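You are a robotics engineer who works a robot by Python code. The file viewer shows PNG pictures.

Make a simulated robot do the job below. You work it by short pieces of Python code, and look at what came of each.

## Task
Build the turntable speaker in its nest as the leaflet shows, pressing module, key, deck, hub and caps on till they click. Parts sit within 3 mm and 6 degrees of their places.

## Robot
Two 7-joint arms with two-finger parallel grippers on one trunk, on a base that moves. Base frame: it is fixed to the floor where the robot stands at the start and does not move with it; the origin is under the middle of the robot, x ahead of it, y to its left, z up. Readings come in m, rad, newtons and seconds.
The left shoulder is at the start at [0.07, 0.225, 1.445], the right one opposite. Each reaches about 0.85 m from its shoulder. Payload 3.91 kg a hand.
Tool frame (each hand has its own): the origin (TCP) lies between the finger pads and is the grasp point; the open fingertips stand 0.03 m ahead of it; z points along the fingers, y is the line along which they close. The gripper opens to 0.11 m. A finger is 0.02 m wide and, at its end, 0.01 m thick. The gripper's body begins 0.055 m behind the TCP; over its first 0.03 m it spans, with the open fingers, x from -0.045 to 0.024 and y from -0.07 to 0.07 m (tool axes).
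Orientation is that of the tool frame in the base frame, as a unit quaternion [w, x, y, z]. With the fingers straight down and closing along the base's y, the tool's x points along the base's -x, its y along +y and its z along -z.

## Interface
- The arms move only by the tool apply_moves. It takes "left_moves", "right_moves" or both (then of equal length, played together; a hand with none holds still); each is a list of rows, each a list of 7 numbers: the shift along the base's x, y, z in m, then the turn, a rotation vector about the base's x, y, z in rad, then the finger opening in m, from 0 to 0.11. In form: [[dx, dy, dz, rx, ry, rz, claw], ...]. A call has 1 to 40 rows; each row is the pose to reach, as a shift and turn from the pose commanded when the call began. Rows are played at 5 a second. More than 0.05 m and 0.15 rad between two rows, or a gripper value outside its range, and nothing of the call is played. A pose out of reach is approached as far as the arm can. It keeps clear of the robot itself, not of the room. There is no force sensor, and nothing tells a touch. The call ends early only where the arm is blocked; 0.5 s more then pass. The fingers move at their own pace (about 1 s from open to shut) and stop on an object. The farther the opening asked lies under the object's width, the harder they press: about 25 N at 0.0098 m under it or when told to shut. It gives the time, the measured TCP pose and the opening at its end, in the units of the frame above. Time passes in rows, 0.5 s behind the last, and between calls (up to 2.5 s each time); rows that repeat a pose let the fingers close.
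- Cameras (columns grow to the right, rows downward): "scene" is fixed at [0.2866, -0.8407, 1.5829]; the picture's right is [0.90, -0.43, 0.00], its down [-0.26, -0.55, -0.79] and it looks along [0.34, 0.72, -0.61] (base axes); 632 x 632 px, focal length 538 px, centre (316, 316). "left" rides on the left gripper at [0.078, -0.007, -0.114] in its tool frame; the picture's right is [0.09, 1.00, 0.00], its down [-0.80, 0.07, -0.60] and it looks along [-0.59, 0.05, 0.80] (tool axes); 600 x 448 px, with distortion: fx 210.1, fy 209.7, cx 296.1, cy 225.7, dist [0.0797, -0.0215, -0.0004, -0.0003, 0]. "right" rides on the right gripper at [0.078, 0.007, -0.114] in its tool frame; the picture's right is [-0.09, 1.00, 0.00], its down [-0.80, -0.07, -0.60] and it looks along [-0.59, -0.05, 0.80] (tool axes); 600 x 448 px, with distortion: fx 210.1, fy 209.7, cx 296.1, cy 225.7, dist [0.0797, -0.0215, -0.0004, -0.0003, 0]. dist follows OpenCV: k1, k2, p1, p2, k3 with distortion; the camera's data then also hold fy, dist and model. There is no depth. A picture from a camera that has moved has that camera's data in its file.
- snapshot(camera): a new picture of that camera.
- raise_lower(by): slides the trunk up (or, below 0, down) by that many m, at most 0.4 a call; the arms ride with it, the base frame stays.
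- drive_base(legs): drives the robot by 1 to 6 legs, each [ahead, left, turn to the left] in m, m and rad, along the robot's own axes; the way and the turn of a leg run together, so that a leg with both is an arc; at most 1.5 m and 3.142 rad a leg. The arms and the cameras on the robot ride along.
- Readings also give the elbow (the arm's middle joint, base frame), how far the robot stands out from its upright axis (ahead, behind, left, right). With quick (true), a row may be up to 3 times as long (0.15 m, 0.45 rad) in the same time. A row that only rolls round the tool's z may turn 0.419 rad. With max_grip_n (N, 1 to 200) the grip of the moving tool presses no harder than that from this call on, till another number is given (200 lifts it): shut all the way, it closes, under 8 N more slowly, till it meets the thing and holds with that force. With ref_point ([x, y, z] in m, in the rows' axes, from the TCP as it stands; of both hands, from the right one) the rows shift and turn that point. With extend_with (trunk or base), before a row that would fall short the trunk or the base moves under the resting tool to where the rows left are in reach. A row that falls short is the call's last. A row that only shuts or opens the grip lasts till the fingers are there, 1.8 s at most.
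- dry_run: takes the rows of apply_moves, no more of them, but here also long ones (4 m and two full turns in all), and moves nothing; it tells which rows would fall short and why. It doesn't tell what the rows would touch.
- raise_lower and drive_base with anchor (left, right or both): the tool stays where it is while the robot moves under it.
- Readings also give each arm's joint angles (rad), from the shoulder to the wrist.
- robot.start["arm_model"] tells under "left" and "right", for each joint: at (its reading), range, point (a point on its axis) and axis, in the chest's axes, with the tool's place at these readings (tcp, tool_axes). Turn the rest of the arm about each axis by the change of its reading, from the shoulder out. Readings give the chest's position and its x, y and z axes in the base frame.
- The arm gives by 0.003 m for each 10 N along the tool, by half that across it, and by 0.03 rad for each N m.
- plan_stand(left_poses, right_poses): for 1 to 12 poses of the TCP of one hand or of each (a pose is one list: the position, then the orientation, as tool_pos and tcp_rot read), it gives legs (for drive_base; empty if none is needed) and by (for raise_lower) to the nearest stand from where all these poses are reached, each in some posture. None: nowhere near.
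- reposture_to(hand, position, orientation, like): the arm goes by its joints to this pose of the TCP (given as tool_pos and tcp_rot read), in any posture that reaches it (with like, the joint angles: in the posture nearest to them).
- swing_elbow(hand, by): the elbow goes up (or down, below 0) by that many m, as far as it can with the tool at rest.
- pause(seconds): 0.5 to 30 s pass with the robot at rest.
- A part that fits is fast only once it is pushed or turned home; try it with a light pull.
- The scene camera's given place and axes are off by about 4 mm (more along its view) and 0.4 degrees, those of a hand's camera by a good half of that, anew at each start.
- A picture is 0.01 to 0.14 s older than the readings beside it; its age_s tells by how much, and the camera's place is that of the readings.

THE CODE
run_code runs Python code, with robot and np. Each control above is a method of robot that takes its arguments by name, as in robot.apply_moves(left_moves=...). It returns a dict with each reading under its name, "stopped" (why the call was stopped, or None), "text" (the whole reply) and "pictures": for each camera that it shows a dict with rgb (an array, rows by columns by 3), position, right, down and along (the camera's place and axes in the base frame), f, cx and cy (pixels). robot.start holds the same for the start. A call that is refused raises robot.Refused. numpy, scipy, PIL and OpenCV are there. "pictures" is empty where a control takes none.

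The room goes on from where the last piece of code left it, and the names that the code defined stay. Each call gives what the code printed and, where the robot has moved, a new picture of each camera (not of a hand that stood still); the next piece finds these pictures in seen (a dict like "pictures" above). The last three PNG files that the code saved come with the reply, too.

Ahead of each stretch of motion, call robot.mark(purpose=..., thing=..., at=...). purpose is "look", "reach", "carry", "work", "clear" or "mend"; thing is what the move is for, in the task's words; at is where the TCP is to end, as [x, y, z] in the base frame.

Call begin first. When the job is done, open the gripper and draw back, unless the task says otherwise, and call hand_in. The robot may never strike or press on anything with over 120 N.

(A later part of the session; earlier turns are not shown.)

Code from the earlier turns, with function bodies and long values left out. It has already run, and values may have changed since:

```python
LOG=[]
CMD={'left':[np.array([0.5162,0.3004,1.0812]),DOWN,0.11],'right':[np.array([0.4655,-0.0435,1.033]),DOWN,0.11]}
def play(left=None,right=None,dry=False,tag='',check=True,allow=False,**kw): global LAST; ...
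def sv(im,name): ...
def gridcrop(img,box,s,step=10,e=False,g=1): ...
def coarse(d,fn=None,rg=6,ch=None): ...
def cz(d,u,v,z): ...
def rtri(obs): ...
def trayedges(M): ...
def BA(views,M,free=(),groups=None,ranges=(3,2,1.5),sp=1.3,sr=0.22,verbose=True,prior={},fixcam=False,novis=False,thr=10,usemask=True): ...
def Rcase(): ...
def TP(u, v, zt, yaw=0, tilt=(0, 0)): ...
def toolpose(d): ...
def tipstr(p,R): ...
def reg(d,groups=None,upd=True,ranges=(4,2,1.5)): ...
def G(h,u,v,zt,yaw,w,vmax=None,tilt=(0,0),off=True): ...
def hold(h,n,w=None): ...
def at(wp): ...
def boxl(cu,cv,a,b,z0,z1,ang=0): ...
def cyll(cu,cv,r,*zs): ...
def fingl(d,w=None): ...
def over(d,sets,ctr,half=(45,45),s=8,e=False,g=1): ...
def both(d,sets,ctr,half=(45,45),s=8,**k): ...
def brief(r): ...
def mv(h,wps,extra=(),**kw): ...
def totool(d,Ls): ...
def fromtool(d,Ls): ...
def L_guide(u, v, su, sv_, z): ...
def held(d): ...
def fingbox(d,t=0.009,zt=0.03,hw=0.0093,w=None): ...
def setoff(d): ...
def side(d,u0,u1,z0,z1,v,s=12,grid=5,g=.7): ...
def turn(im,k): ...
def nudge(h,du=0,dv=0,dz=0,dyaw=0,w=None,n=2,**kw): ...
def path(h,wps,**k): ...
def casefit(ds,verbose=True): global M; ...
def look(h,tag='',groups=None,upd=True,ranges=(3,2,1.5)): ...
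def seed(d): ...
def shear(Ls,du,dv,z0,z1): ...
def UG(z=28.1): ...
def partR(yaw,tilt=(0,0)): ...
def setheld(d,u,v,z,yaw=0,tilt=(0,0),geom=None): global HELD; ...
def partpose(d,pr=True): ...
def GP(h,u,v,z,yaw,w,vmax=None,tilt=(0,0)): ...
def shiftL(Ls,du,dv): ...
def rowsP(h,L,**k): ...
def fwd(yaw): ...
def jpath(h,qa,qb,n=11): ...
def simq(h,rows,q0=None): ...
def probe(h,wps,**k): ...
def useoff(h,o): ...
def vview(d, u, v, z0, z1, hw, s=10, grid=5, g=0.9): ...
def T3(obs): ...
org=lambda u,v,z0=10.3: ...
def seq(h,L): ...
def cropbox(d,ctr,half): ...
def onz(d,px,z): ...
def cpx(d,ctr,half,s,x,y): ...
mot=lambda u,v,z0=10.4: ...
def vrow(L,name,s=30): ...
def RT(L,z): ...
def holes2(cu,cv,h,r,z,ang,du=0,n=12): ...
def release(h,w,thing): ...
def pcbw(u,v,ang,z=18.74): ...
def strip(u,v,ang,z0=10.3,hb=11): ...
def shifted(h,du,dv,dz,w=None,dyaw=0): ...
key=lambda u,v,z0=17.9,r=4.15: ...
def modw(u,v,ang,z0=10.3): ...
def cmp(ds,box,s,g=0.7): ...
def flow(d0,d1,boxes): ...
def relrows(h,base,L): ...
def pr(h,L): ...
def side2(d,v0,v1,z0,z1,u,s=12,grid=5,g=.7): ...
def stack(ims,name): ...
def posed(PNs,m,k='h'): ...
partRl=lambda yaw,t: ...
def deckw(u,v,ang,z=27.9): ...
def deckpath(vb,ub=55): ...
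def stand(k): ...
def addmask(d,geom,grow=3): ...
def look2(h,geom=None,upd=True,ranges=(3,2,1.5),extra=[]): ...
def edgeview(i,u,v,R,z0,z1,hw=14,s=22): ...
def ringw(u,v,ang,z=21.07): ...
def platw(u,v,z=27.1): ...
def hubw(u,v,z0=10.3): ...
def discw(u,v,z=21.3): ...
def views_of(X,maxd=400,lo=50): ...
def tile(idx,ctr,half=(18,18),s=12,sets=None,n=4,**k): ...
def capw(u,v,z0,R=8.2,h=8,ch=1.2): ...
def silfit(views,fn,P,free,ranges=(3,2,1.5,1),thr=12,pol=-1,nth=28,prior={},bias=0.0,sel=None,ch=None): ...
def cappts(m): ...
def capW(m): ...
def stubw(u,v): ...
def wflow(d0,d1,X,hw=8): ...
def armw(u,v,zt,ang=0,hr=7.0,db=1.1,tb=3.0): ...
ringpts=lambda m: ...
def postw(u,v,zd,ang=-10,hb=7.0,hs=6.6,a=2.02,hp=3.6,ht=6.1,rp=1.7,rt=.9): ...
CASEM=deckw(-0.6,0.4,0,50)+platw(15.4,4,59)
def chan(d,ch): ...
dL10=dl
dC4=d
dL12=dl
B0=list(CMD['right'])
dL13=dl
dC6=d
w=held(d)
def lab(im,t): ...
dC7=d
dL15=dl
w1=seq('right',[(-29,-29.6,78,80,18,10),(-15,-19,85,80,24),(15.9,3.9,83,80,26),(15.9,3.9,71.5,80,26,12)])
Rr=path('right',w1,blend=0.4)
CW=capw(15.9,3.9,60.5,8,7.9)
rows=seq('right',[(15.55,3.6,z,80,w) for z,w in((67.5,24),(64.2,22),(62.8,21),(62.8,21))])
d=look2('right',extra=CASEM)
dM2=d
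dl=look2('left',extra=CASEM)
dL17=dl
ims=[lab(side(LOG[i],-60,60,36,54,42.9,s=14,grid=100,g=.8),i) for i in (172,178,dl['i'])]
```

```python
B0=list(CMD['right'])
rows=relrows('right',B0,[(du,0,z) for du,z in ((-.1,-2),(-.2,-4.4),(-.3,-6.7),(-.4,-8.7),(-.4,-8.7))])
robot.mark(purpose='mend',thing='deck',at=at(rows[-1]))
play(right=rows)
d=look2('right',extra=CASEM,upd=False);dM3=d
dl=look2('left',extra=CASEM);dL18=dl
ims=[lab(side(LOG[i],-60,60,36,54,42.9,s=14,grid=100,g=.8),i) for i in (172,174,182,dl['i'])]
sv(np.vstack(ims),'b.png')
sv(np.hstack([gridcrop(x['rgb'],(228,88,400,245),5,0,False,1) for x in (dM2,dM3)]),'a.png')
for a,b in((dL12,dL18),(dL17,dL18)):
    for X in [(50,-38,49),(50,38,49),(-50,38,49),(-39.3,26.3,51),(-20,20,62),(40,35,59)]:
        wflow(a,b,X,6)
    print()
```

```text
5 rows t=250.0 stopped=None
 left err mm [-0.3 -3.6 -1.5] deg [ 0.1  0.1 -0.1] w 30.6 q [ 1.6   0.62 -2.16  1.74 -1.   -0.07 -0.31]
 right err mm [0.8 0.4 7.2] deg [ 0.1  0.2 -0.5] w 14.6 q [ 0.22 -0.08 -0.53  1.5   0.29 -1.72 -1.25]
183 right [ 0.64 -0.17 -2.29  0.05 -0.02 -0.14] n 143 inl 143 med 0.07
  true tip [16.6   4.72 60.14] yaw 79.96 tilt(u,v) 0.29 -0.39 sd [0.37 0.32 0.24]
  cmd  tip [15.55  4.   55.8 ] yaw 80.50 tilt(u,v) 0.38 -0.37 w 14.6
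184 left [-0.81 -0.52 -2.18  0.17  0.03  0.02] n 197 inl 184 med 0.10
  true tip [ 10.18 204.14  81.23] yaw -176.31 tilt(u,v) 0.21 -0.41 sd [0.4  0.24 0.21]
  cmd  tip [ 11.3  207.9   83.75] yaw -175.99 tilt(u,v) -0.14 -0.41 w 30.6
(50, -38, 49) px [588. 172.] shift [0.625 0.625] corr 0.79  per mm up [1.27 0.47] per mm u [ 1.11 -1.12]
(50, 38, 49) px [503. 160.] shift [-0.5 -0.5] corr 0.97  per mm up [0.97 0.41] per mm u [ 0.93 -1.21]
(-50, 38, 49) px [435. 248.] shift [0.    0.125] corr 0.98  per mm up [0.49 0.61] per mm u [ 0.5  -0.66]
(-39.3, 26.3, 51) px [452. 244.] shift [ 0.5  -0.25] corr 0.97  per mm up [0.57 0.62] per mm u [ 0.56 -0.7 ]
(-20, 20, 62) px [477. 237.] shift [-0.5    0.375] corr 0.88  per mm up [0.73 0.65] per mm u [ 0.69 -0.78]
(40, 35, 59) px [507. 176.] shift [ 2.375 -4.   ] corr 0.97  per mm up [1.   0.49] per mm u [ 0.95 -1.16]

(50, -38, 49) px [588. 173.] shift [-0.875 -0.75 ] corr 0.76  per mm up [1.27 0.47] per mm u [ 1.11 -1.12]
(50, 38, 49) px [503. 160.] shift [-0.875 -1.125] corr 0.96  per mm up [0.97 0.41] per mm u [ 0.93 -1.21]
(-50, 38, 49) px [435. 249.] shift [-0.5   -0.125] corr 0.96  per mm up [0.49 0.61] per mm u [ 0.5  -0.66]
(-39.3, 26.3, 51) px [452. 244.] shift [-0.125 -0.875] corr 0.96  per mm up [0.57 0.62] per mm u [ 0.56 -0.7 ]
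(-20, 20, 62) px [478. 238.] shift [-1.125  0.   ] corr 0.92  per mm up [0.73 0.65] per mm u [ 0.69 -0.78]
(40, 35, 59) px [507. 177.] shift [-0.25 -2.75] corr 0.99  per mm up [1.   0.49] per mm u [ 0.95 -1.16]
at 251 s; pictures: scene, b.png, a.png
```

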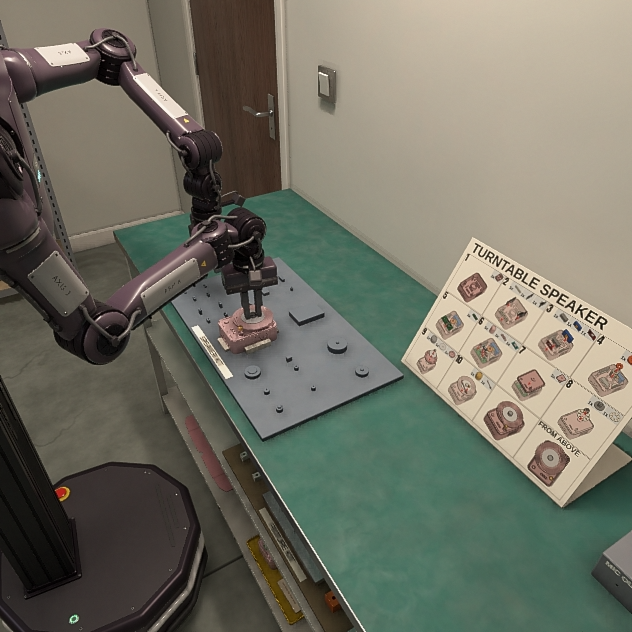

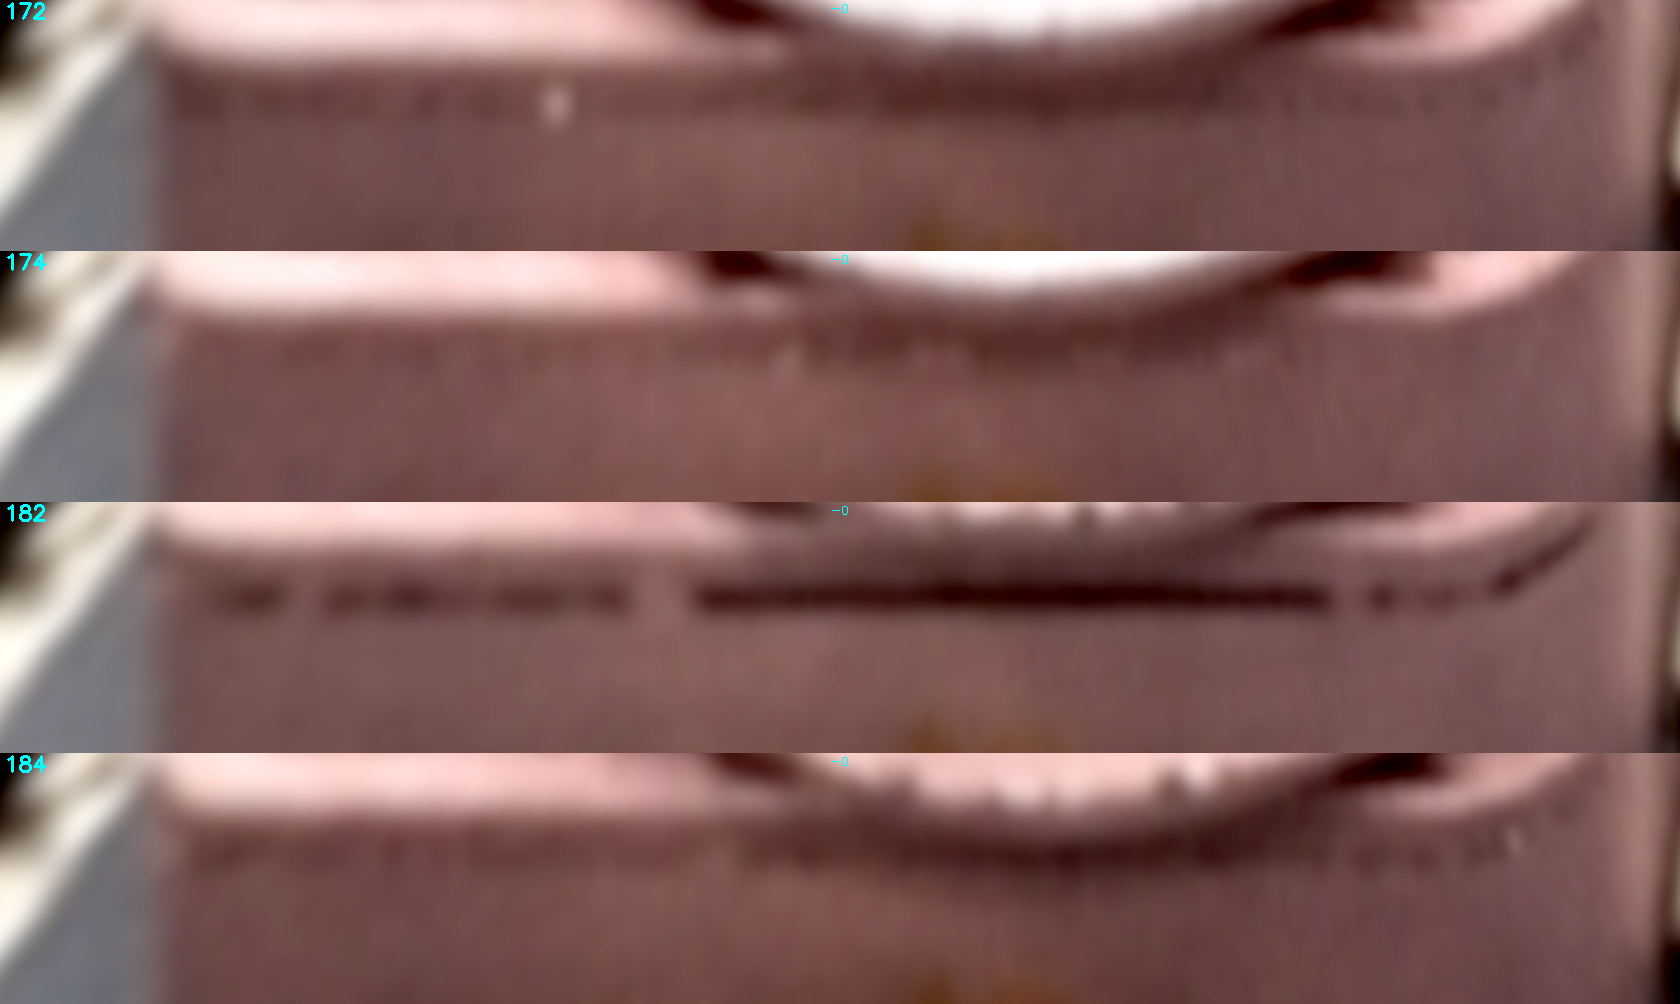

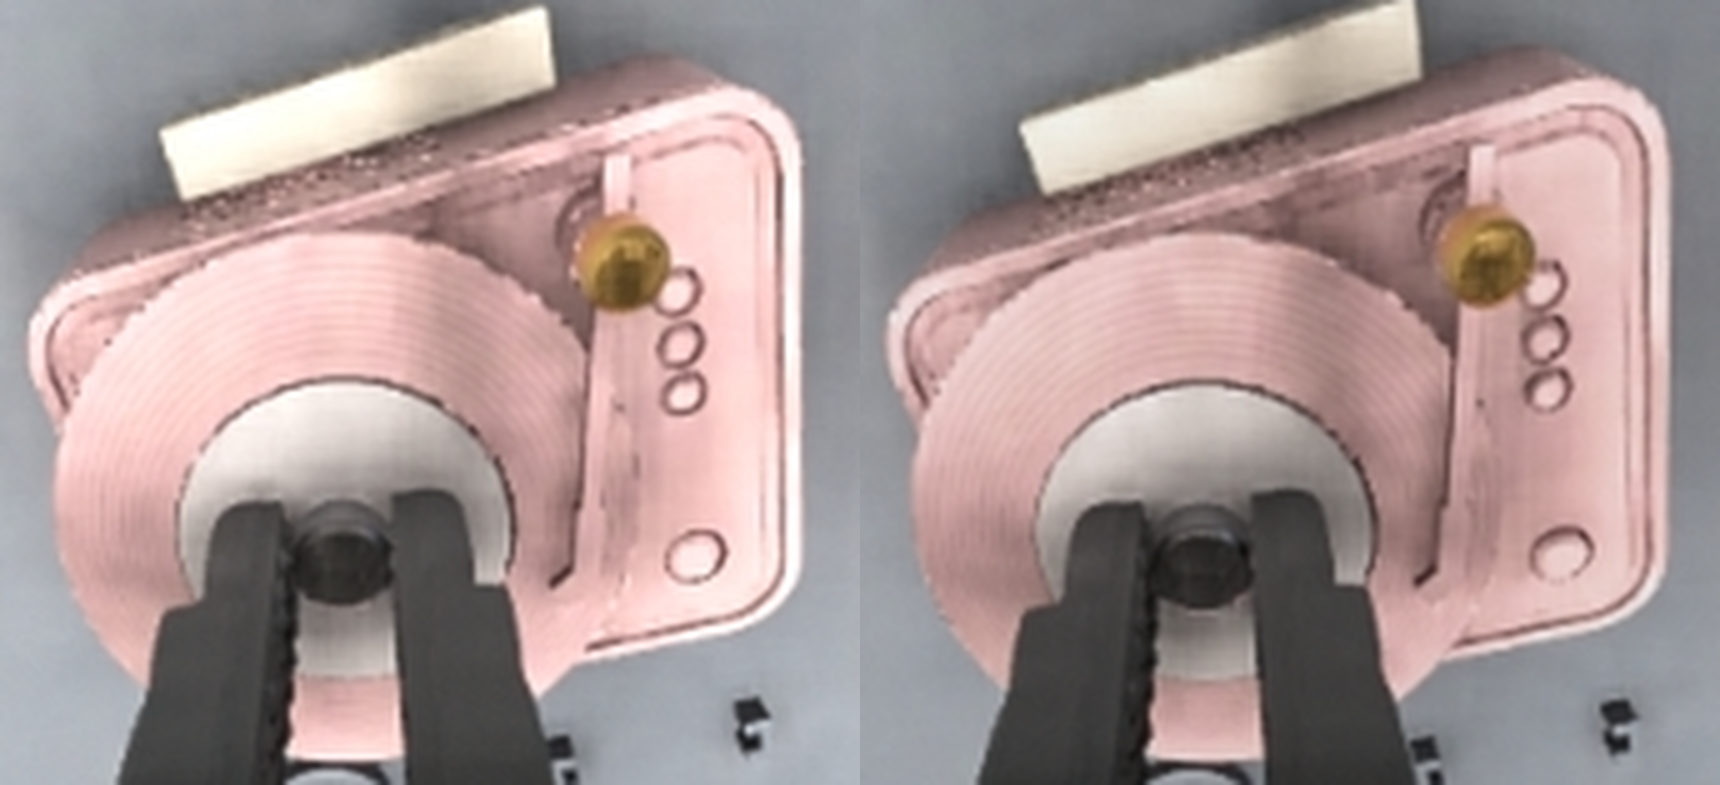

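```python
rows=relrows('right',B0,[(du,dv,z) for du,dv,z in ((-.3,0,-5.5),(-.2,0,-2.8),(-.1,0,-1.2),(0,0,-0.3),(0,0,-0.3))])
robot.mark(purpose='work',thing='deck',at=at(rows[-1]))
play(right=rows)
d=look2('right',extra=CASEM,upd=False);dM4=d
dl=look2('left',extra=CASEM);dL19=dl
ims=[lab(side(LOG[i],-60,60,36,54,42.9,s=14,grid=100,g=.8),i) for i in (172,182,184,dl['i'])]
sv(np.vstack(ims),'b.png')
sv(np.hstack([gridcrop(x['rgb'],(228,88,400,245),5,0,False,1) for x in (dM3,dM4)]),'a.png')
flow(dM3,dM4,[(289,190,304,210),(270,160,325,178),(343,132,362,152)])
for a,b in((dL18,dL19),):
    for X in [(50,-38,49),(50,38,49),(-50,38,49),(-39.3,26.3,51),(-20,20,62),(40,35,59)]:
        wflow(a,b,X,6)
    print()
```

```text
5 rows t=252.5 stopped=None
 left err mm [-0.6 -3.7 -0. ] deg [ 0.1  0.1 -0.1] w 30.6 q [ 1.6   0.62 -2.16  1.74 -1.   -0.07 -0.31]
 right err mm [ 0.2 -0.1 -0.8] deg [-0.2  0.4 -0.7] w 14.5 q [ 0.21 -0.08 -0.53  1.51  0.29 -1.73 -1.24]
185 right [ 1.17 -0.96 -2.21 -0.04 -0.1  -0.07] n 152 inl 150 med 0.08
  true tip [16.3   4.22 60.65] yaw 80.01 tilt(u,v) 0.19 -0.06 sd [0.38 0.31 0.24]
  cmd  tip [15.95  4.   64.2 ] yaw 80.50 tilt(u,v) 0.38 -0.37 w 14.5
186 left [-0.65 -0.94 -1.34  0.21  0.08  0.04] n 195 inl 179 med 0.13
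  true tip [ 10.93 204.24  81.13] yaw -176.30 tilt(u,v) 0.22 -0.36 sd [0.41 0.25 0.21]
  cmd  tip [ 11.3  207.9   83.75] yaw -175.99 tilt(u,v) -0.14 -0.41 w 30.6
(289, 190, 304, 210) shift px (-0.125, 0.0) corr 0.98
(270, 160, 325, 178) shift px (0.0, -0.125) corr 0.99
(343, 132, 362, 152) shift px (-0.5, 1.0) corr 0.81
(50, -38, 49) px [589. 172.] shift [0.125 0.125] corr 0.94  per mm up [1.26 0.47] per mm u [ 1.11 -1.12]
(50, 38, 49) px [504. 159.] shift [0.25  0.375] corr 0.97  per mm up [0.97 0.41] per mm u [ 0.93 -1.21]
(-50, 38, 49) px [435. 248.] shift [ 0.   -0.25] corr 0.97  per mm up [0.49 0.61] per mm u [ 0.5  -0.66]
(-39.3, 26.3, 51) px [453. 244.] shift [0.   0.25] corr 0.99  per mm up [0.57 0.62] per mm u [ 0.56 -0.69]
(-20, 20, 62) px [478. 237.] shift [-0.625  0.875] corr 0.89  per mm up [0.73 0.65] per mm u [ 0.69 -0.78]
(40, 35, 59) px [507. 176.] shift [-2.75  3.  ] corr 0.97  per mm up [1.  0.5] per mm u [ 0.95 -1.16]
at 253 s; pictures: scene, b.png, a.png
```

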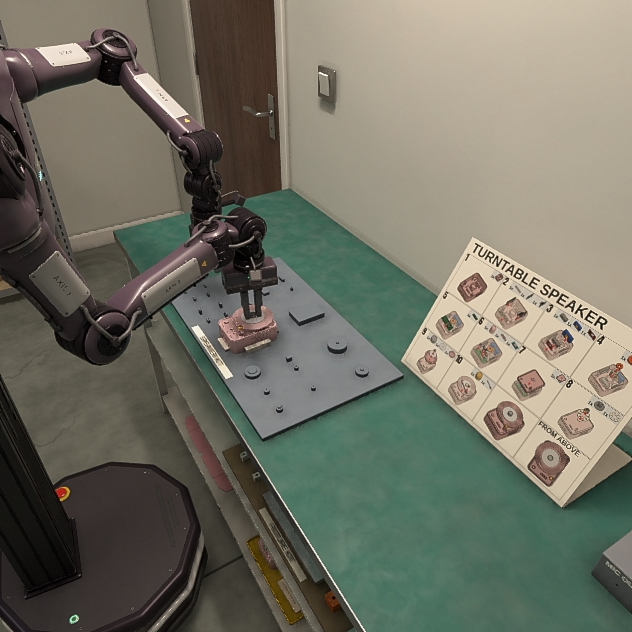

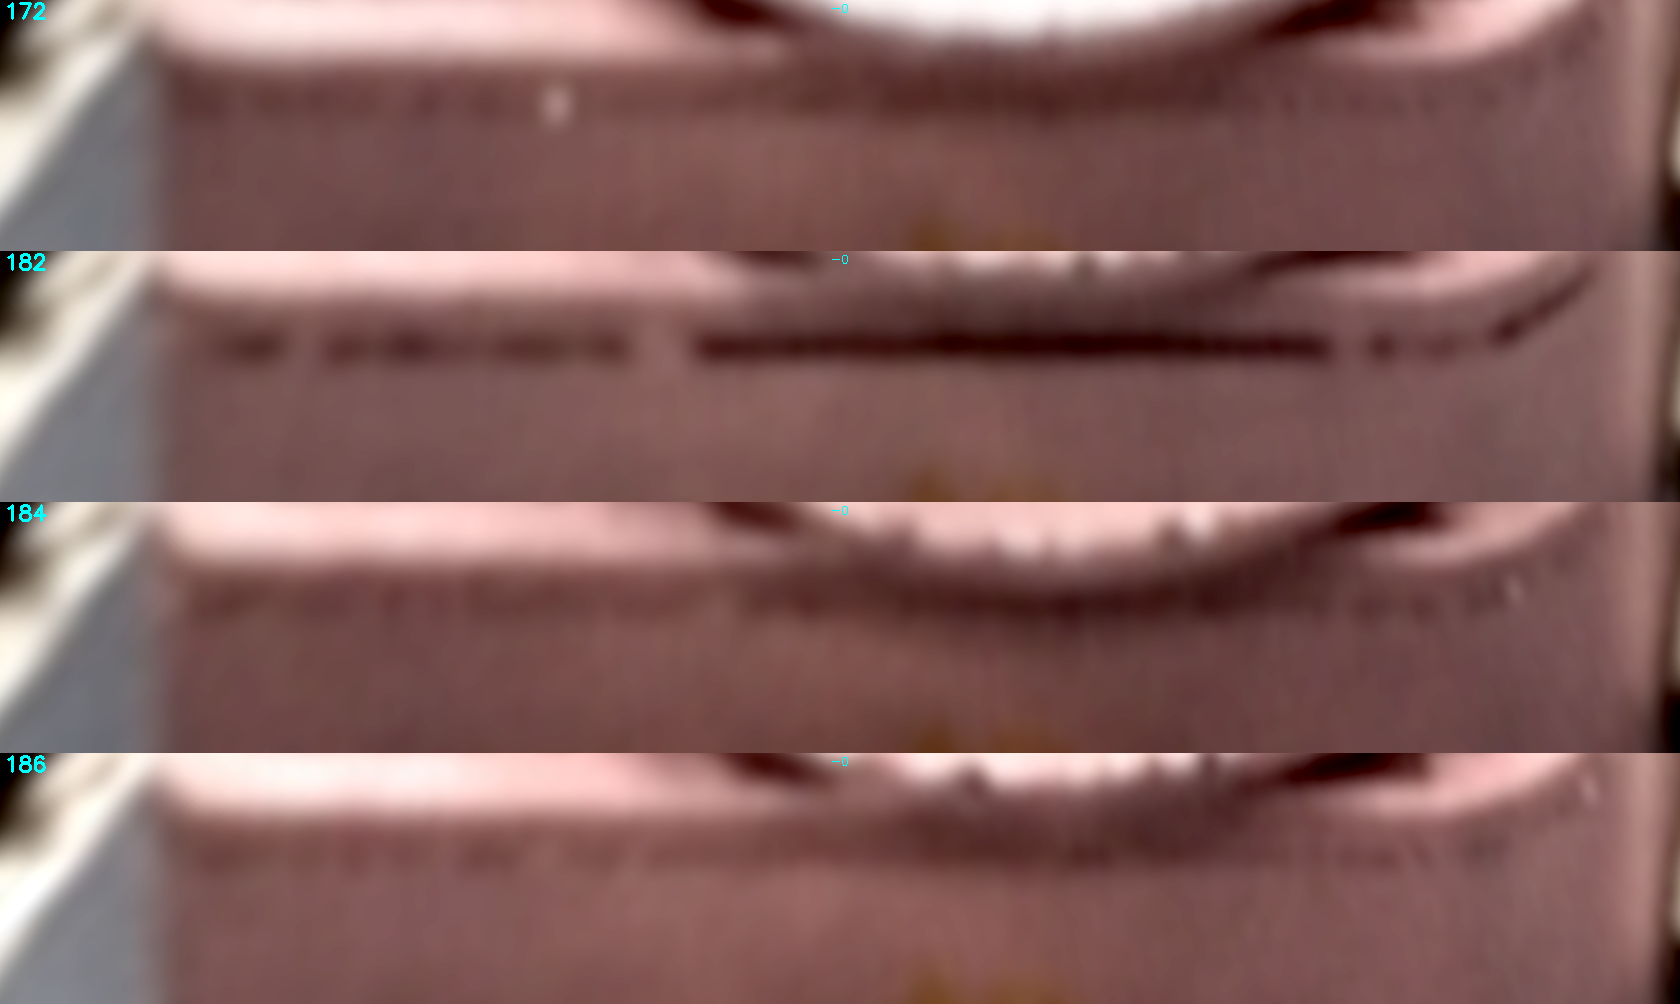

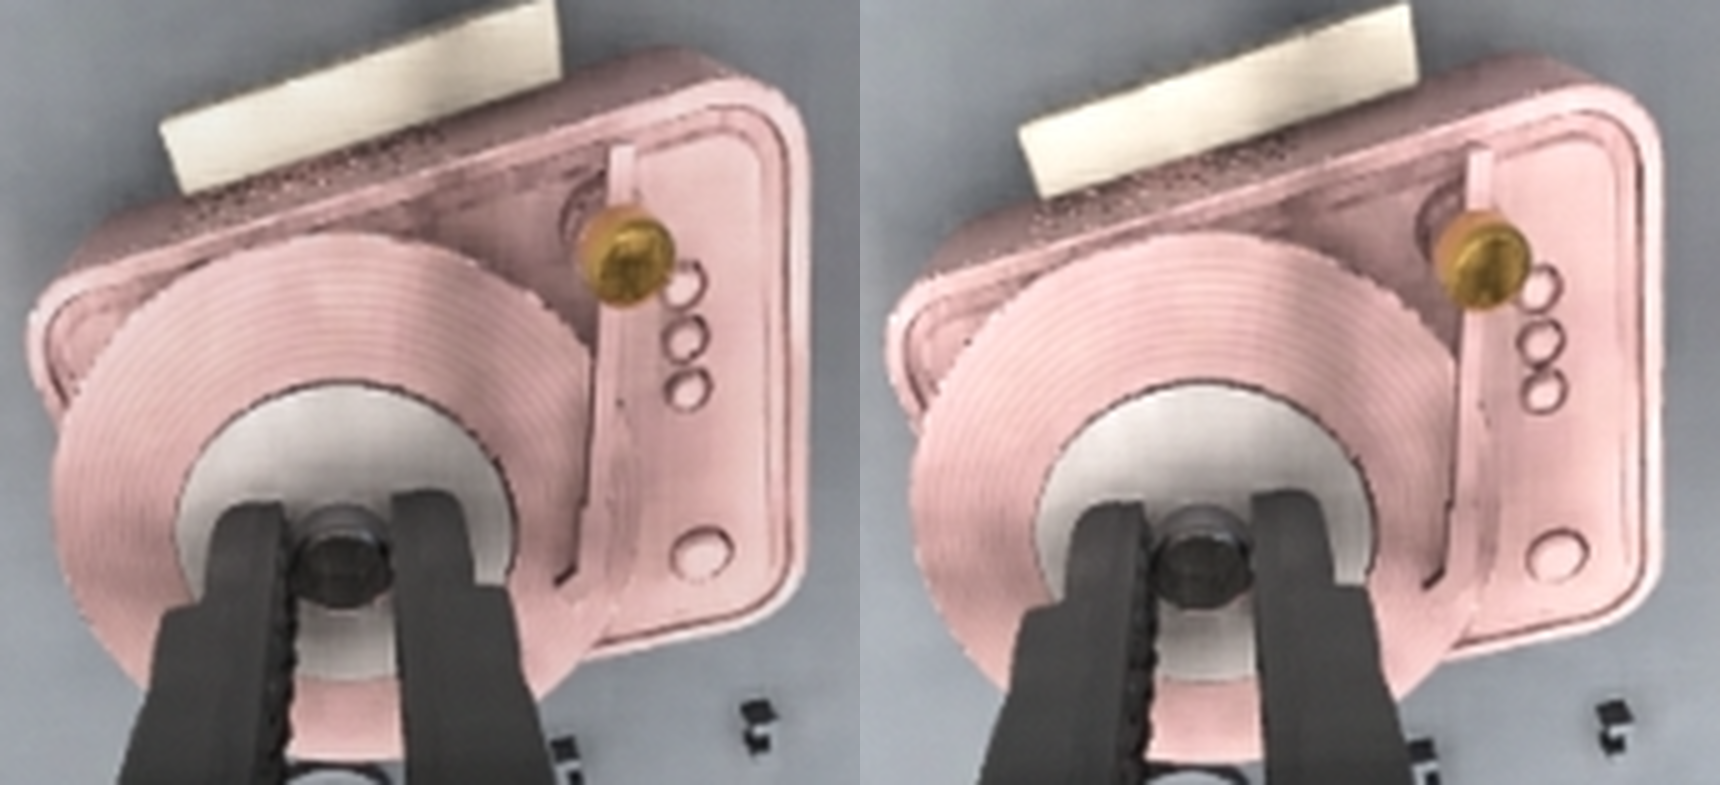

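```python
rows=relrows('right',B0,[(0,-.1,z) for z in (-1.5,-2.3)])
robot.mark(purpose='clear',thing='grey cap',at=at(rows[-1]))
play(right=rows)
release('right',26,'grey cap')
d=look2('right',extra=CASEM,upd=False);dM5=d
dl=look2('left',extra=CASEM);dL20=dl
ims=[lab(side(LOG[i],-60,60,36,58,42.9,s=14,grid=100,g=.8),i) for i in (154,172,178,dl['i'])]
sv(np.vstack(ims),'b.png')
FW=[platw(15.9,3.9,59),armw(-28.7,-30.2,64.3,-10),capw(-28.6,-30.1,64.4,5.1,8,1.1),capw(15.9,3.9,59.4,8,7.9)]
sv(both(d,FW,(0,-10,60),(78,70),6),'a.png')
sv(both(dl,FW,(0,-5,62),(66,56),7),'c.png')
```

```text
2 rows t=253.0 stopped=None
 left err mm [-1.  -3.7  0.3] deg [ 0.1  0.1 -0.1] w 30.6 q [ 1.6   0.62 -2.16  1.74 -1.   -0.07 -0.31]
 right err mm [-0.5 -0.3  1.1] deg [-0.2  0.2 -0.5] w 14.5 q [ 0.21 -0.08 -0.53  1.51  0.29 -1.73 -1.24]
1 rows t=253.8 stopped=None
 left err mm [-0.8 -3.9 -0. ] deg [ 0.1  0.1 -0.1] w 30.6 q [ 1.6   0.62 -2.16  1.74 -1.   -0.07 -0.31]
 right err mm [-0.6 -0.2  0.4] deg [-0.2  0.4 -0.5] w 25.9 q [ 0.21 -0.08 -0.53  1.51  0.29 -1.72 -1.24]
187 right [ 1.02 -0.98 -1.84 -0.03 -0.14 -0.05] n 158 inl 154 med 0.07
  true tip [15.27  3.89 58.94] yaw 79.98 tilt(u,v) 0.18 -0.14 sd [0.38 0.32 0.25]
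  cmd  tip [15.95  3.9  62.2 ] yaw 80.50 tilt(u,v) 0.38 -0.37 w 25.9
188 left [-0.82 -0.84 -1.36  0.2   0.04  0.04] n 195 inl 178 med 0.09
  true tip [ 10.65 204.09  81.05] yaw -176.32 tilt(u,v) 0.22 -0.40 sd [0.41 0.24 0.21]
  cmd  tip [ 11.3  207.9   83.75] yaw -175.99 tilt(u,v) -0.14 -0.41 w 30.6
at 254 s; pictures: scene, right, b.png, a.png, c.png
```

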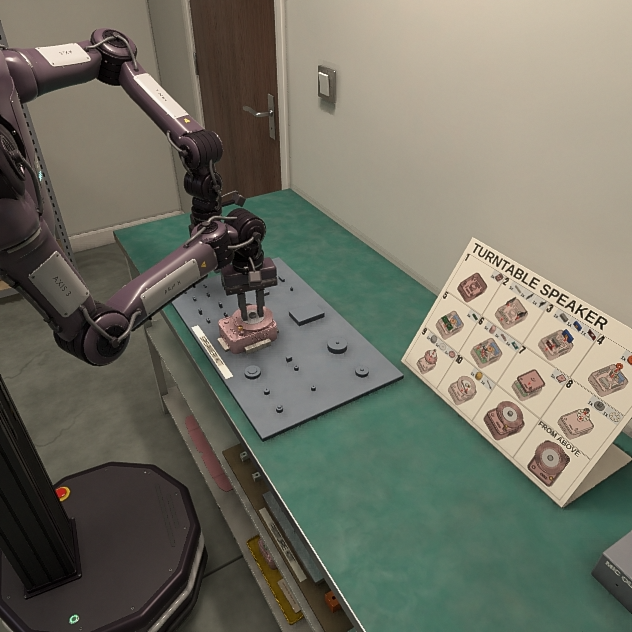

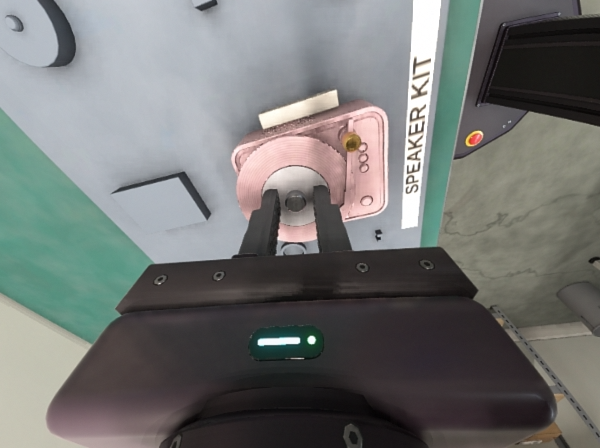

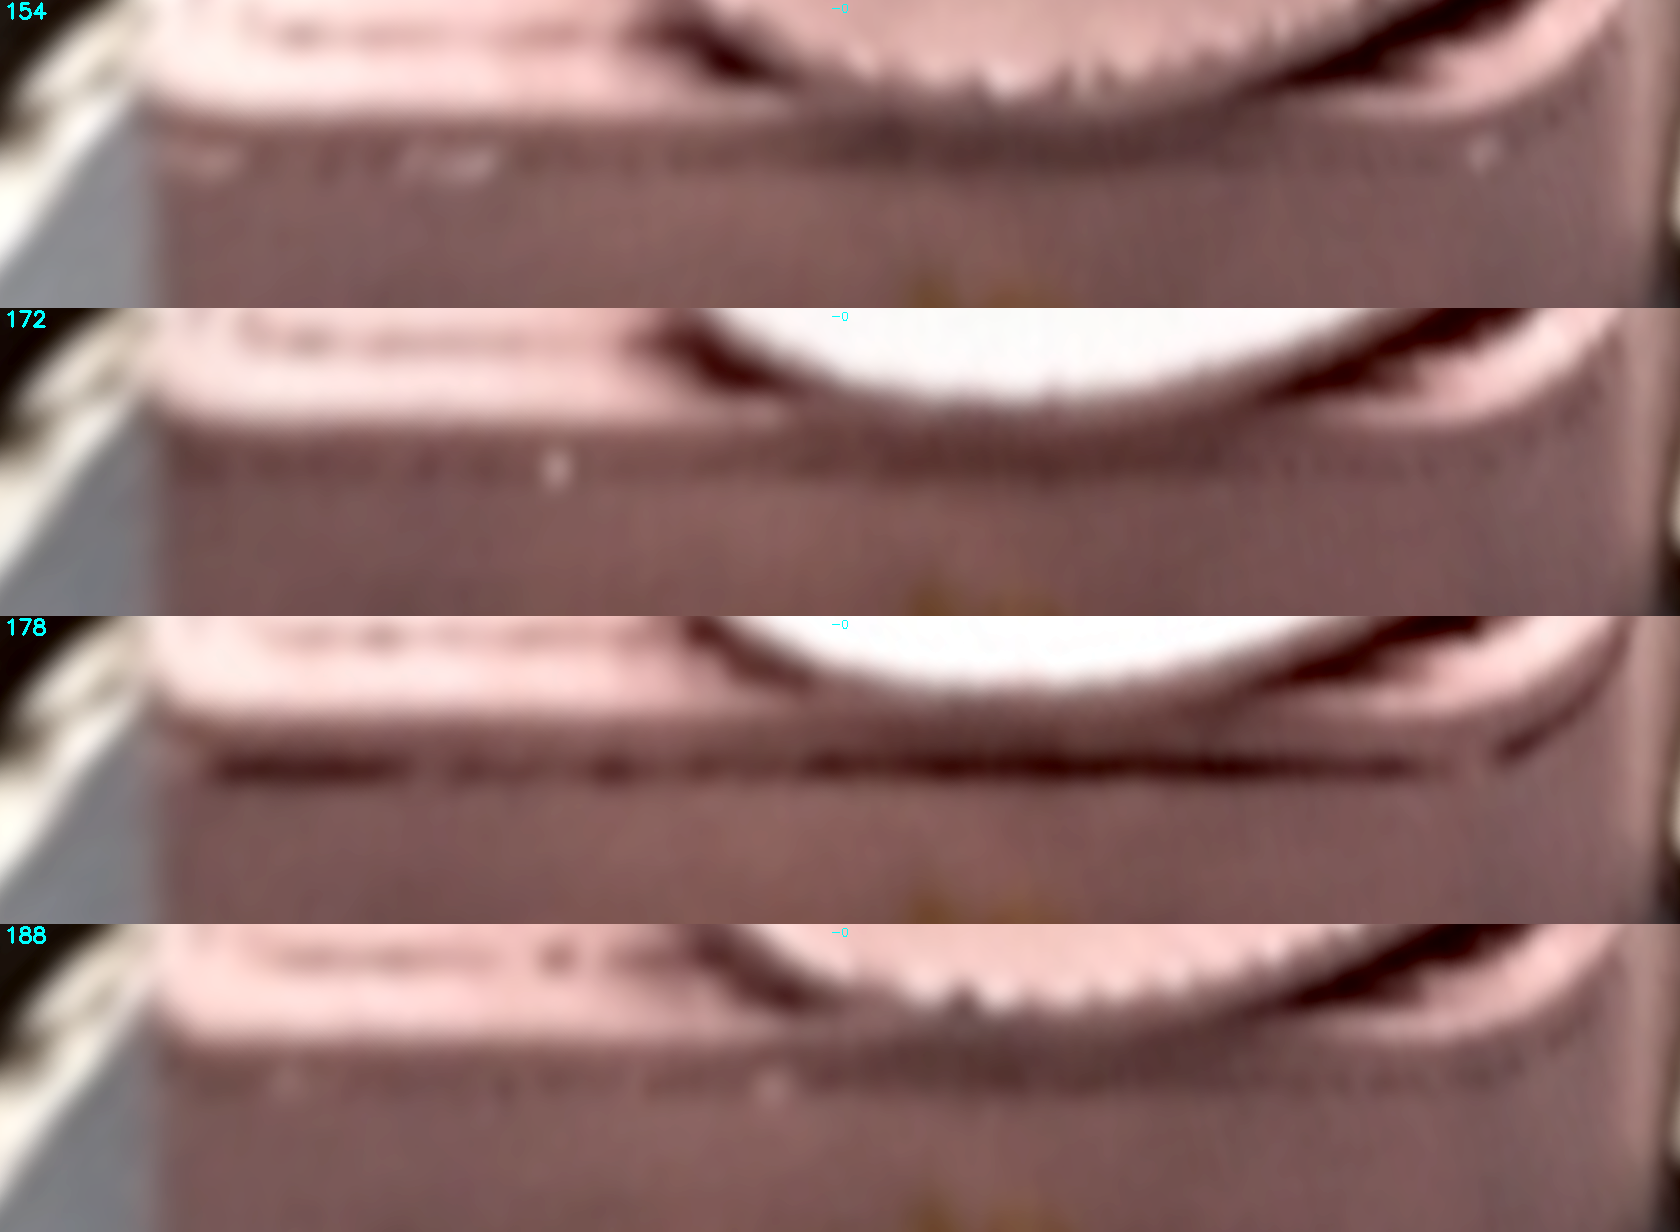

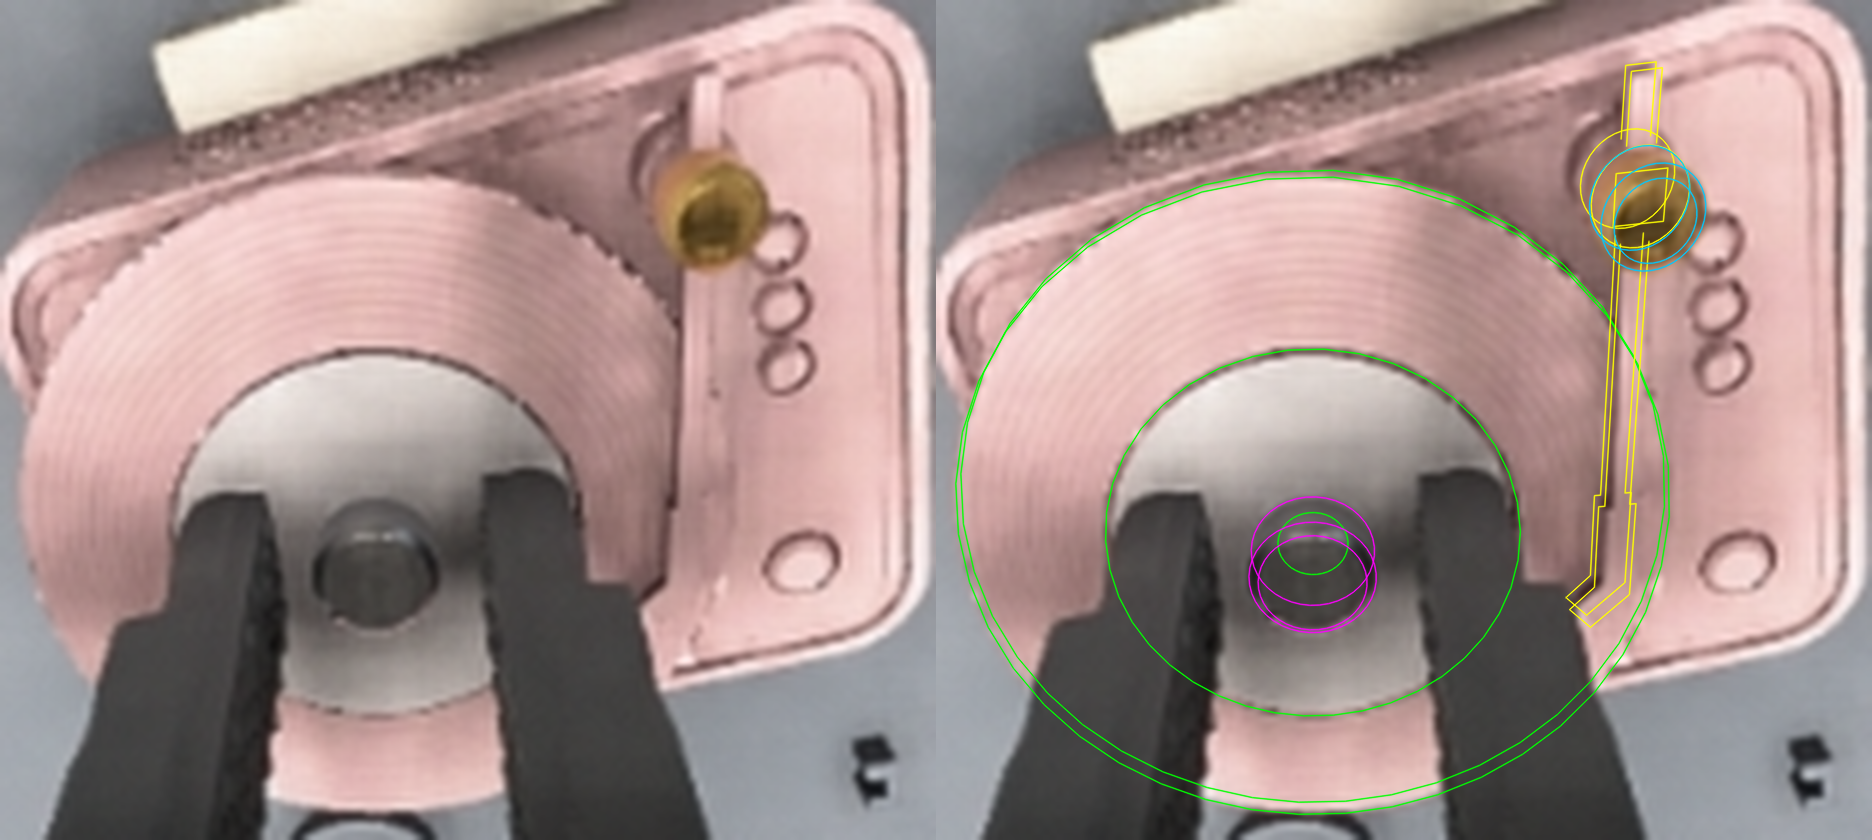

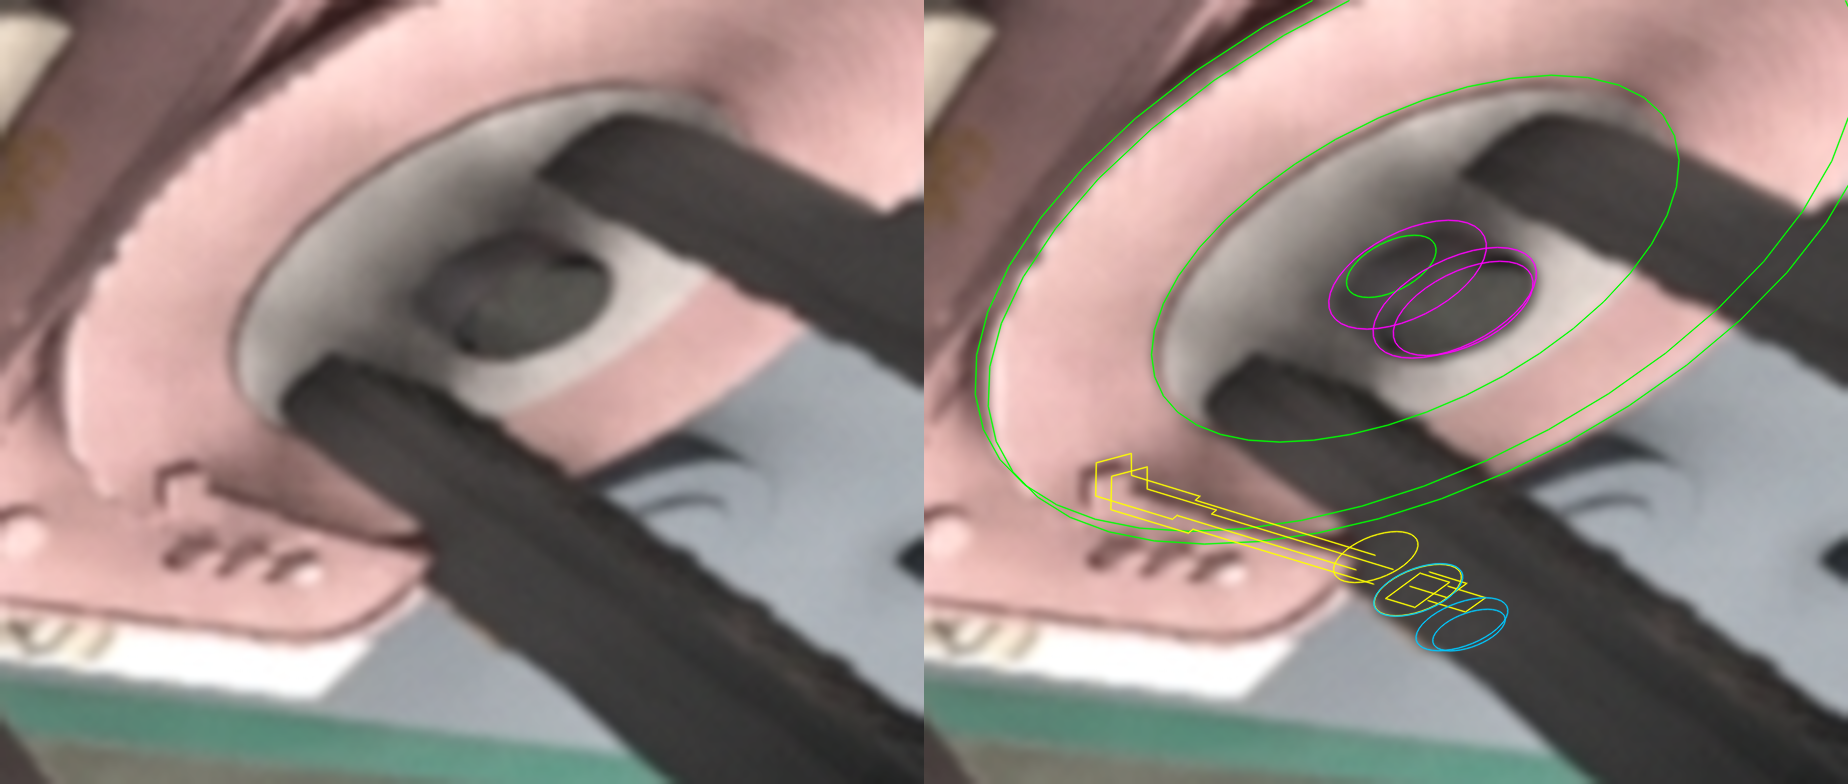

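```python
useoff('right',[0,-0.1,-2.3])
w1=seq('right',[(15.5,3.9,78,80,26,12),(14,-8,115,80,40),(5,-70,180,80,70)])
Rr=path('right',w1,blend=0.4)
for r in Rr: print(tipstr(r[0],r[1]),round(r[2]*1000,1))
robot.mark(purpose='clear',thing='turntable speaker',at=at(Rr[-1]))
play(right=Rr)
d=look2('right',extra=CASEM,upd=False);dF=d
dl=look2('left',extra=CASEM);dLF=dl
sv(both(d,FW,(0,0,60),(52,48),9),'a.png')
sv(np.hstack([lab(over(x,[FW[2]],(-28,-26,66),(20,20),14,e=True,g=.9),x['i']) for x in (dL12,dL13,dLF)]),'b.png')
ims=[lab(side(LOG[i],-60,60,36,58,42.9,s=14,grid=100,g=.8),i) for i in (156,167,178,dl['i'])]
sv(np.vstack(ims),'c.png')
for X in [(50,-38,49),(50,38,49),(-50,38,49),(-39.3,26.3,51),(-20,20,62),(15.6,3.9,66)]:
    wflow(dL10,dLF,X,7)
```

```text
tip [15.83  3.92 67.01] yaw 80.50 tilt(u,v) 0.35 -0.36 26.0
tip [15.47  3.   79.73] yaw 80.50 tilt(u,v) 0.29 -0.34 26.0
tip [ 14.1   -6.74 108.42] yaw 80.49 tilt(u,v) 0.27 -0.34 36.9
tip [ 10.72 -30.45 140.79] yaw 80.49 tilt(u,v) 0.27 -0.34 50.9
tip [  6.79 -57.55 169.35] yaw 80.49 tilt(u,v) 0.27 -0.34 64.6
tip [  5.  -69.9 182.3] yaw 80.49 tilt(u,v) 0.27 -0.34 70.0
right hand would fall short: row 5, 6 (row 5: joint 6 at its end (1 is at the shoulder); short by 0.008 m and 0.0 rad; another posture of the arm reaches the last pose; with extend_with the robot looks for a place from which the rows are in reach)
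Traceback (most recent call last):
  File "code234", line 6, in <module>
    play(right=Rr)
    ~~~~^^^^^^^^^^
  File "code13", line 18, in play
    if 'every row is in reach' not in r['text']: print(r['text']); raise Short('dry run')
                                                                   ^^^^^^^^^^^^^^^^^^^^^^
Short: dry run
at 254 s; pictures: scene
```

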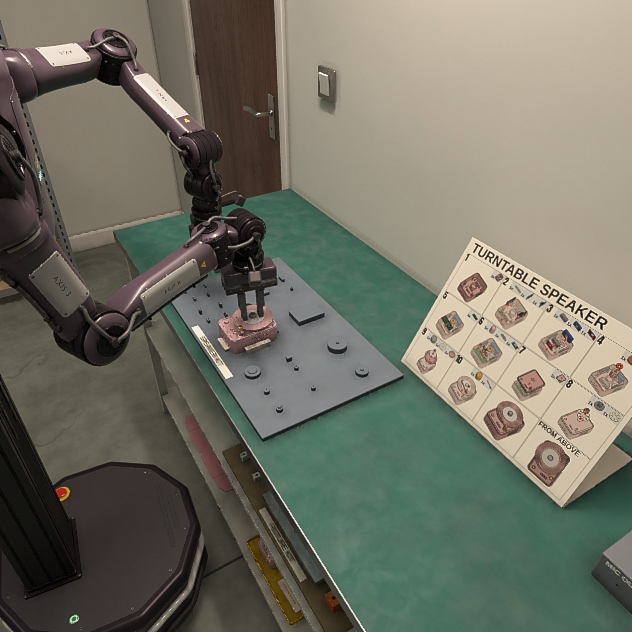

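```python
w1=seq('right',[(15.5,3.9,78,80,26,12),(15,-10,100,84,36),(5,-170,118,125,70)])
Rr=path('right',w1,blend=0.4)
for r in Rr: print(tipstr(r[0],r[1]),round(r[2]*1000,1))
robot.mark(purpose='clear',thing='turntable speaker',at=at(Rr[-1]))
play(right=Rr)
d=look2('right',extra=CASEM,upd=False);dF=d
dl=look2('left',extra=CASEM);dLF=dl
sv(both(d,FW,(0,0,60),(62,52),7),'a.png')
sv(np.hstack([lab(over(x,[FW[2]],(-28,-26,66),(20,20),14,e=True,g=.9),x['i']) for x in (dL12,dL13,dLF)]),'b.png')
ims=[lab(side(LOG[i],-60,60,36,58,42.9,s=14,grid=100,g=.8),i) for i in (156,167,178,dl['i'])]
sv(np.vstack(ims),'c.png')
for X in [(50,-38,49),(50,38,49),(-50,38,49),(-39.3,26.3,51),(-20,20,62),(15.6,3.9,66)]:
    wflow(dL10,dLF,X,7)
```

```text
tip [15.82  3.92 67.41] yaw 80.50 tilt(u,v) 0.35 -0.36 26.0
tip [15.47  1.47 81.23] yaw 81.21 tilt(u,v) 0.29 -0.34 26.0
tip [ 14.48 -17.63 100.97] yaw 86.43 tilt(u,v) 0.27 -0.34 37.6
tip [ 12.76 -45.73 106.33] yaw 93.68 tilt(u,v) 0.27 -0.34 43.6
tip [ 11.02 -73.64 109.47] yaw 100.83 tilt(u,v) 0.27 -0.34 49.5
tip [   9.27 -101.54  112.61] yaw 107.98 tilt(u,v) 0.27 -0.34 55.5
tip [   7.49 -130.03  115.81] yaw 115.28 tilt(u,v) 0.27 -0.34 61.5
tip [   5.81 -157.02  118.85] yaw 122.19 tilt(u,v) 0.27 -0.34 67.5
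tip [   5.  -169.9  120.3] yaw 125.49 tilt(u,v) 0.27 -0.34 70.0
9 rows t=256.8 stopped=None
 left err mm [-0.5 -3.9 -1. ] deg [ 0.1  0.1 -0.1] w 30.6 q [ 1.6   0.62 -2.16  1.74 -1.   -0.07 -0.31]
 right err mm [ 0.7 -0.4 -0.1] deg [-0.3 -0.1 -0.5] w 69.8 q [ 0.12 -0.03 -0.03  1.79 -0.08 -1.9  -2.17]
189 right [ 1.23  0.55 -1.77  0.17 -0.12  0.03] n 152 inl 145 med 0.07
  true tip [   5.89 -169.53  117.47] yaw 125.12 tilt(u,v) 0.03 -0.45 sd [0.53 0.27 0.2 ]
  cmd  tip [   5.  -169.9  120.3] yaw 125.49 tilt(u,v) 0.27 -0.34 w 69.8
190 left [-0.31 -0.75 -0.24  0.24  0.04  0.  ] n 203 inl 183 med 0.13
  true tip [ 10.75 203.66  81.15] yaw -176.31 tilt(u,v) 0.26 -0.34 sd [0.42 0.23 0.21]
  cmd  tip [ 11.3  207.9   83.75] yaw -175.99 tilt(u,v) -0.14 -0.41 w 30.6
(50, -38, 49) px [587. 173.] shift [ 0.375 -0.25 ] corr 0.95  per mm up [1.26 0.47] per mm u [ 1.11 -1.12]
(50, 38, 49) px [502. 160.] shift [ 0.    -0.125] corr 0.99  per mm up [0.96 0.41] per mm u [ 0.93 -1.21]
(-50, 38, 49) px [435. 248.] shift [-0.125  0.   ] corr 0.99  per mm up [0.49 0.61] per mm u [ 0.5  -0.66]
(-39.3, 26.3, 51) px [452. 244.] shift [0.25 0.  ] corr 0.98  per mm up [0.57 0.62] per mm u [ 0.56 -0.69]
(-20, 20, 62) px [477. 237.] shift [-1.375  1.125] corr 0.86  per mm up [0.73 0.65] per mm u [ 0.69 -0.78]
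(15.6, 3.9, 66) px [526. 211.] shift [ 0.625 -0.125] corr 0.99  per mm up [1.03 0.62] per mm u [ 0.95 -0.98]
at 257 s; pictures: scene, right, a.png, b.png, c.png
```

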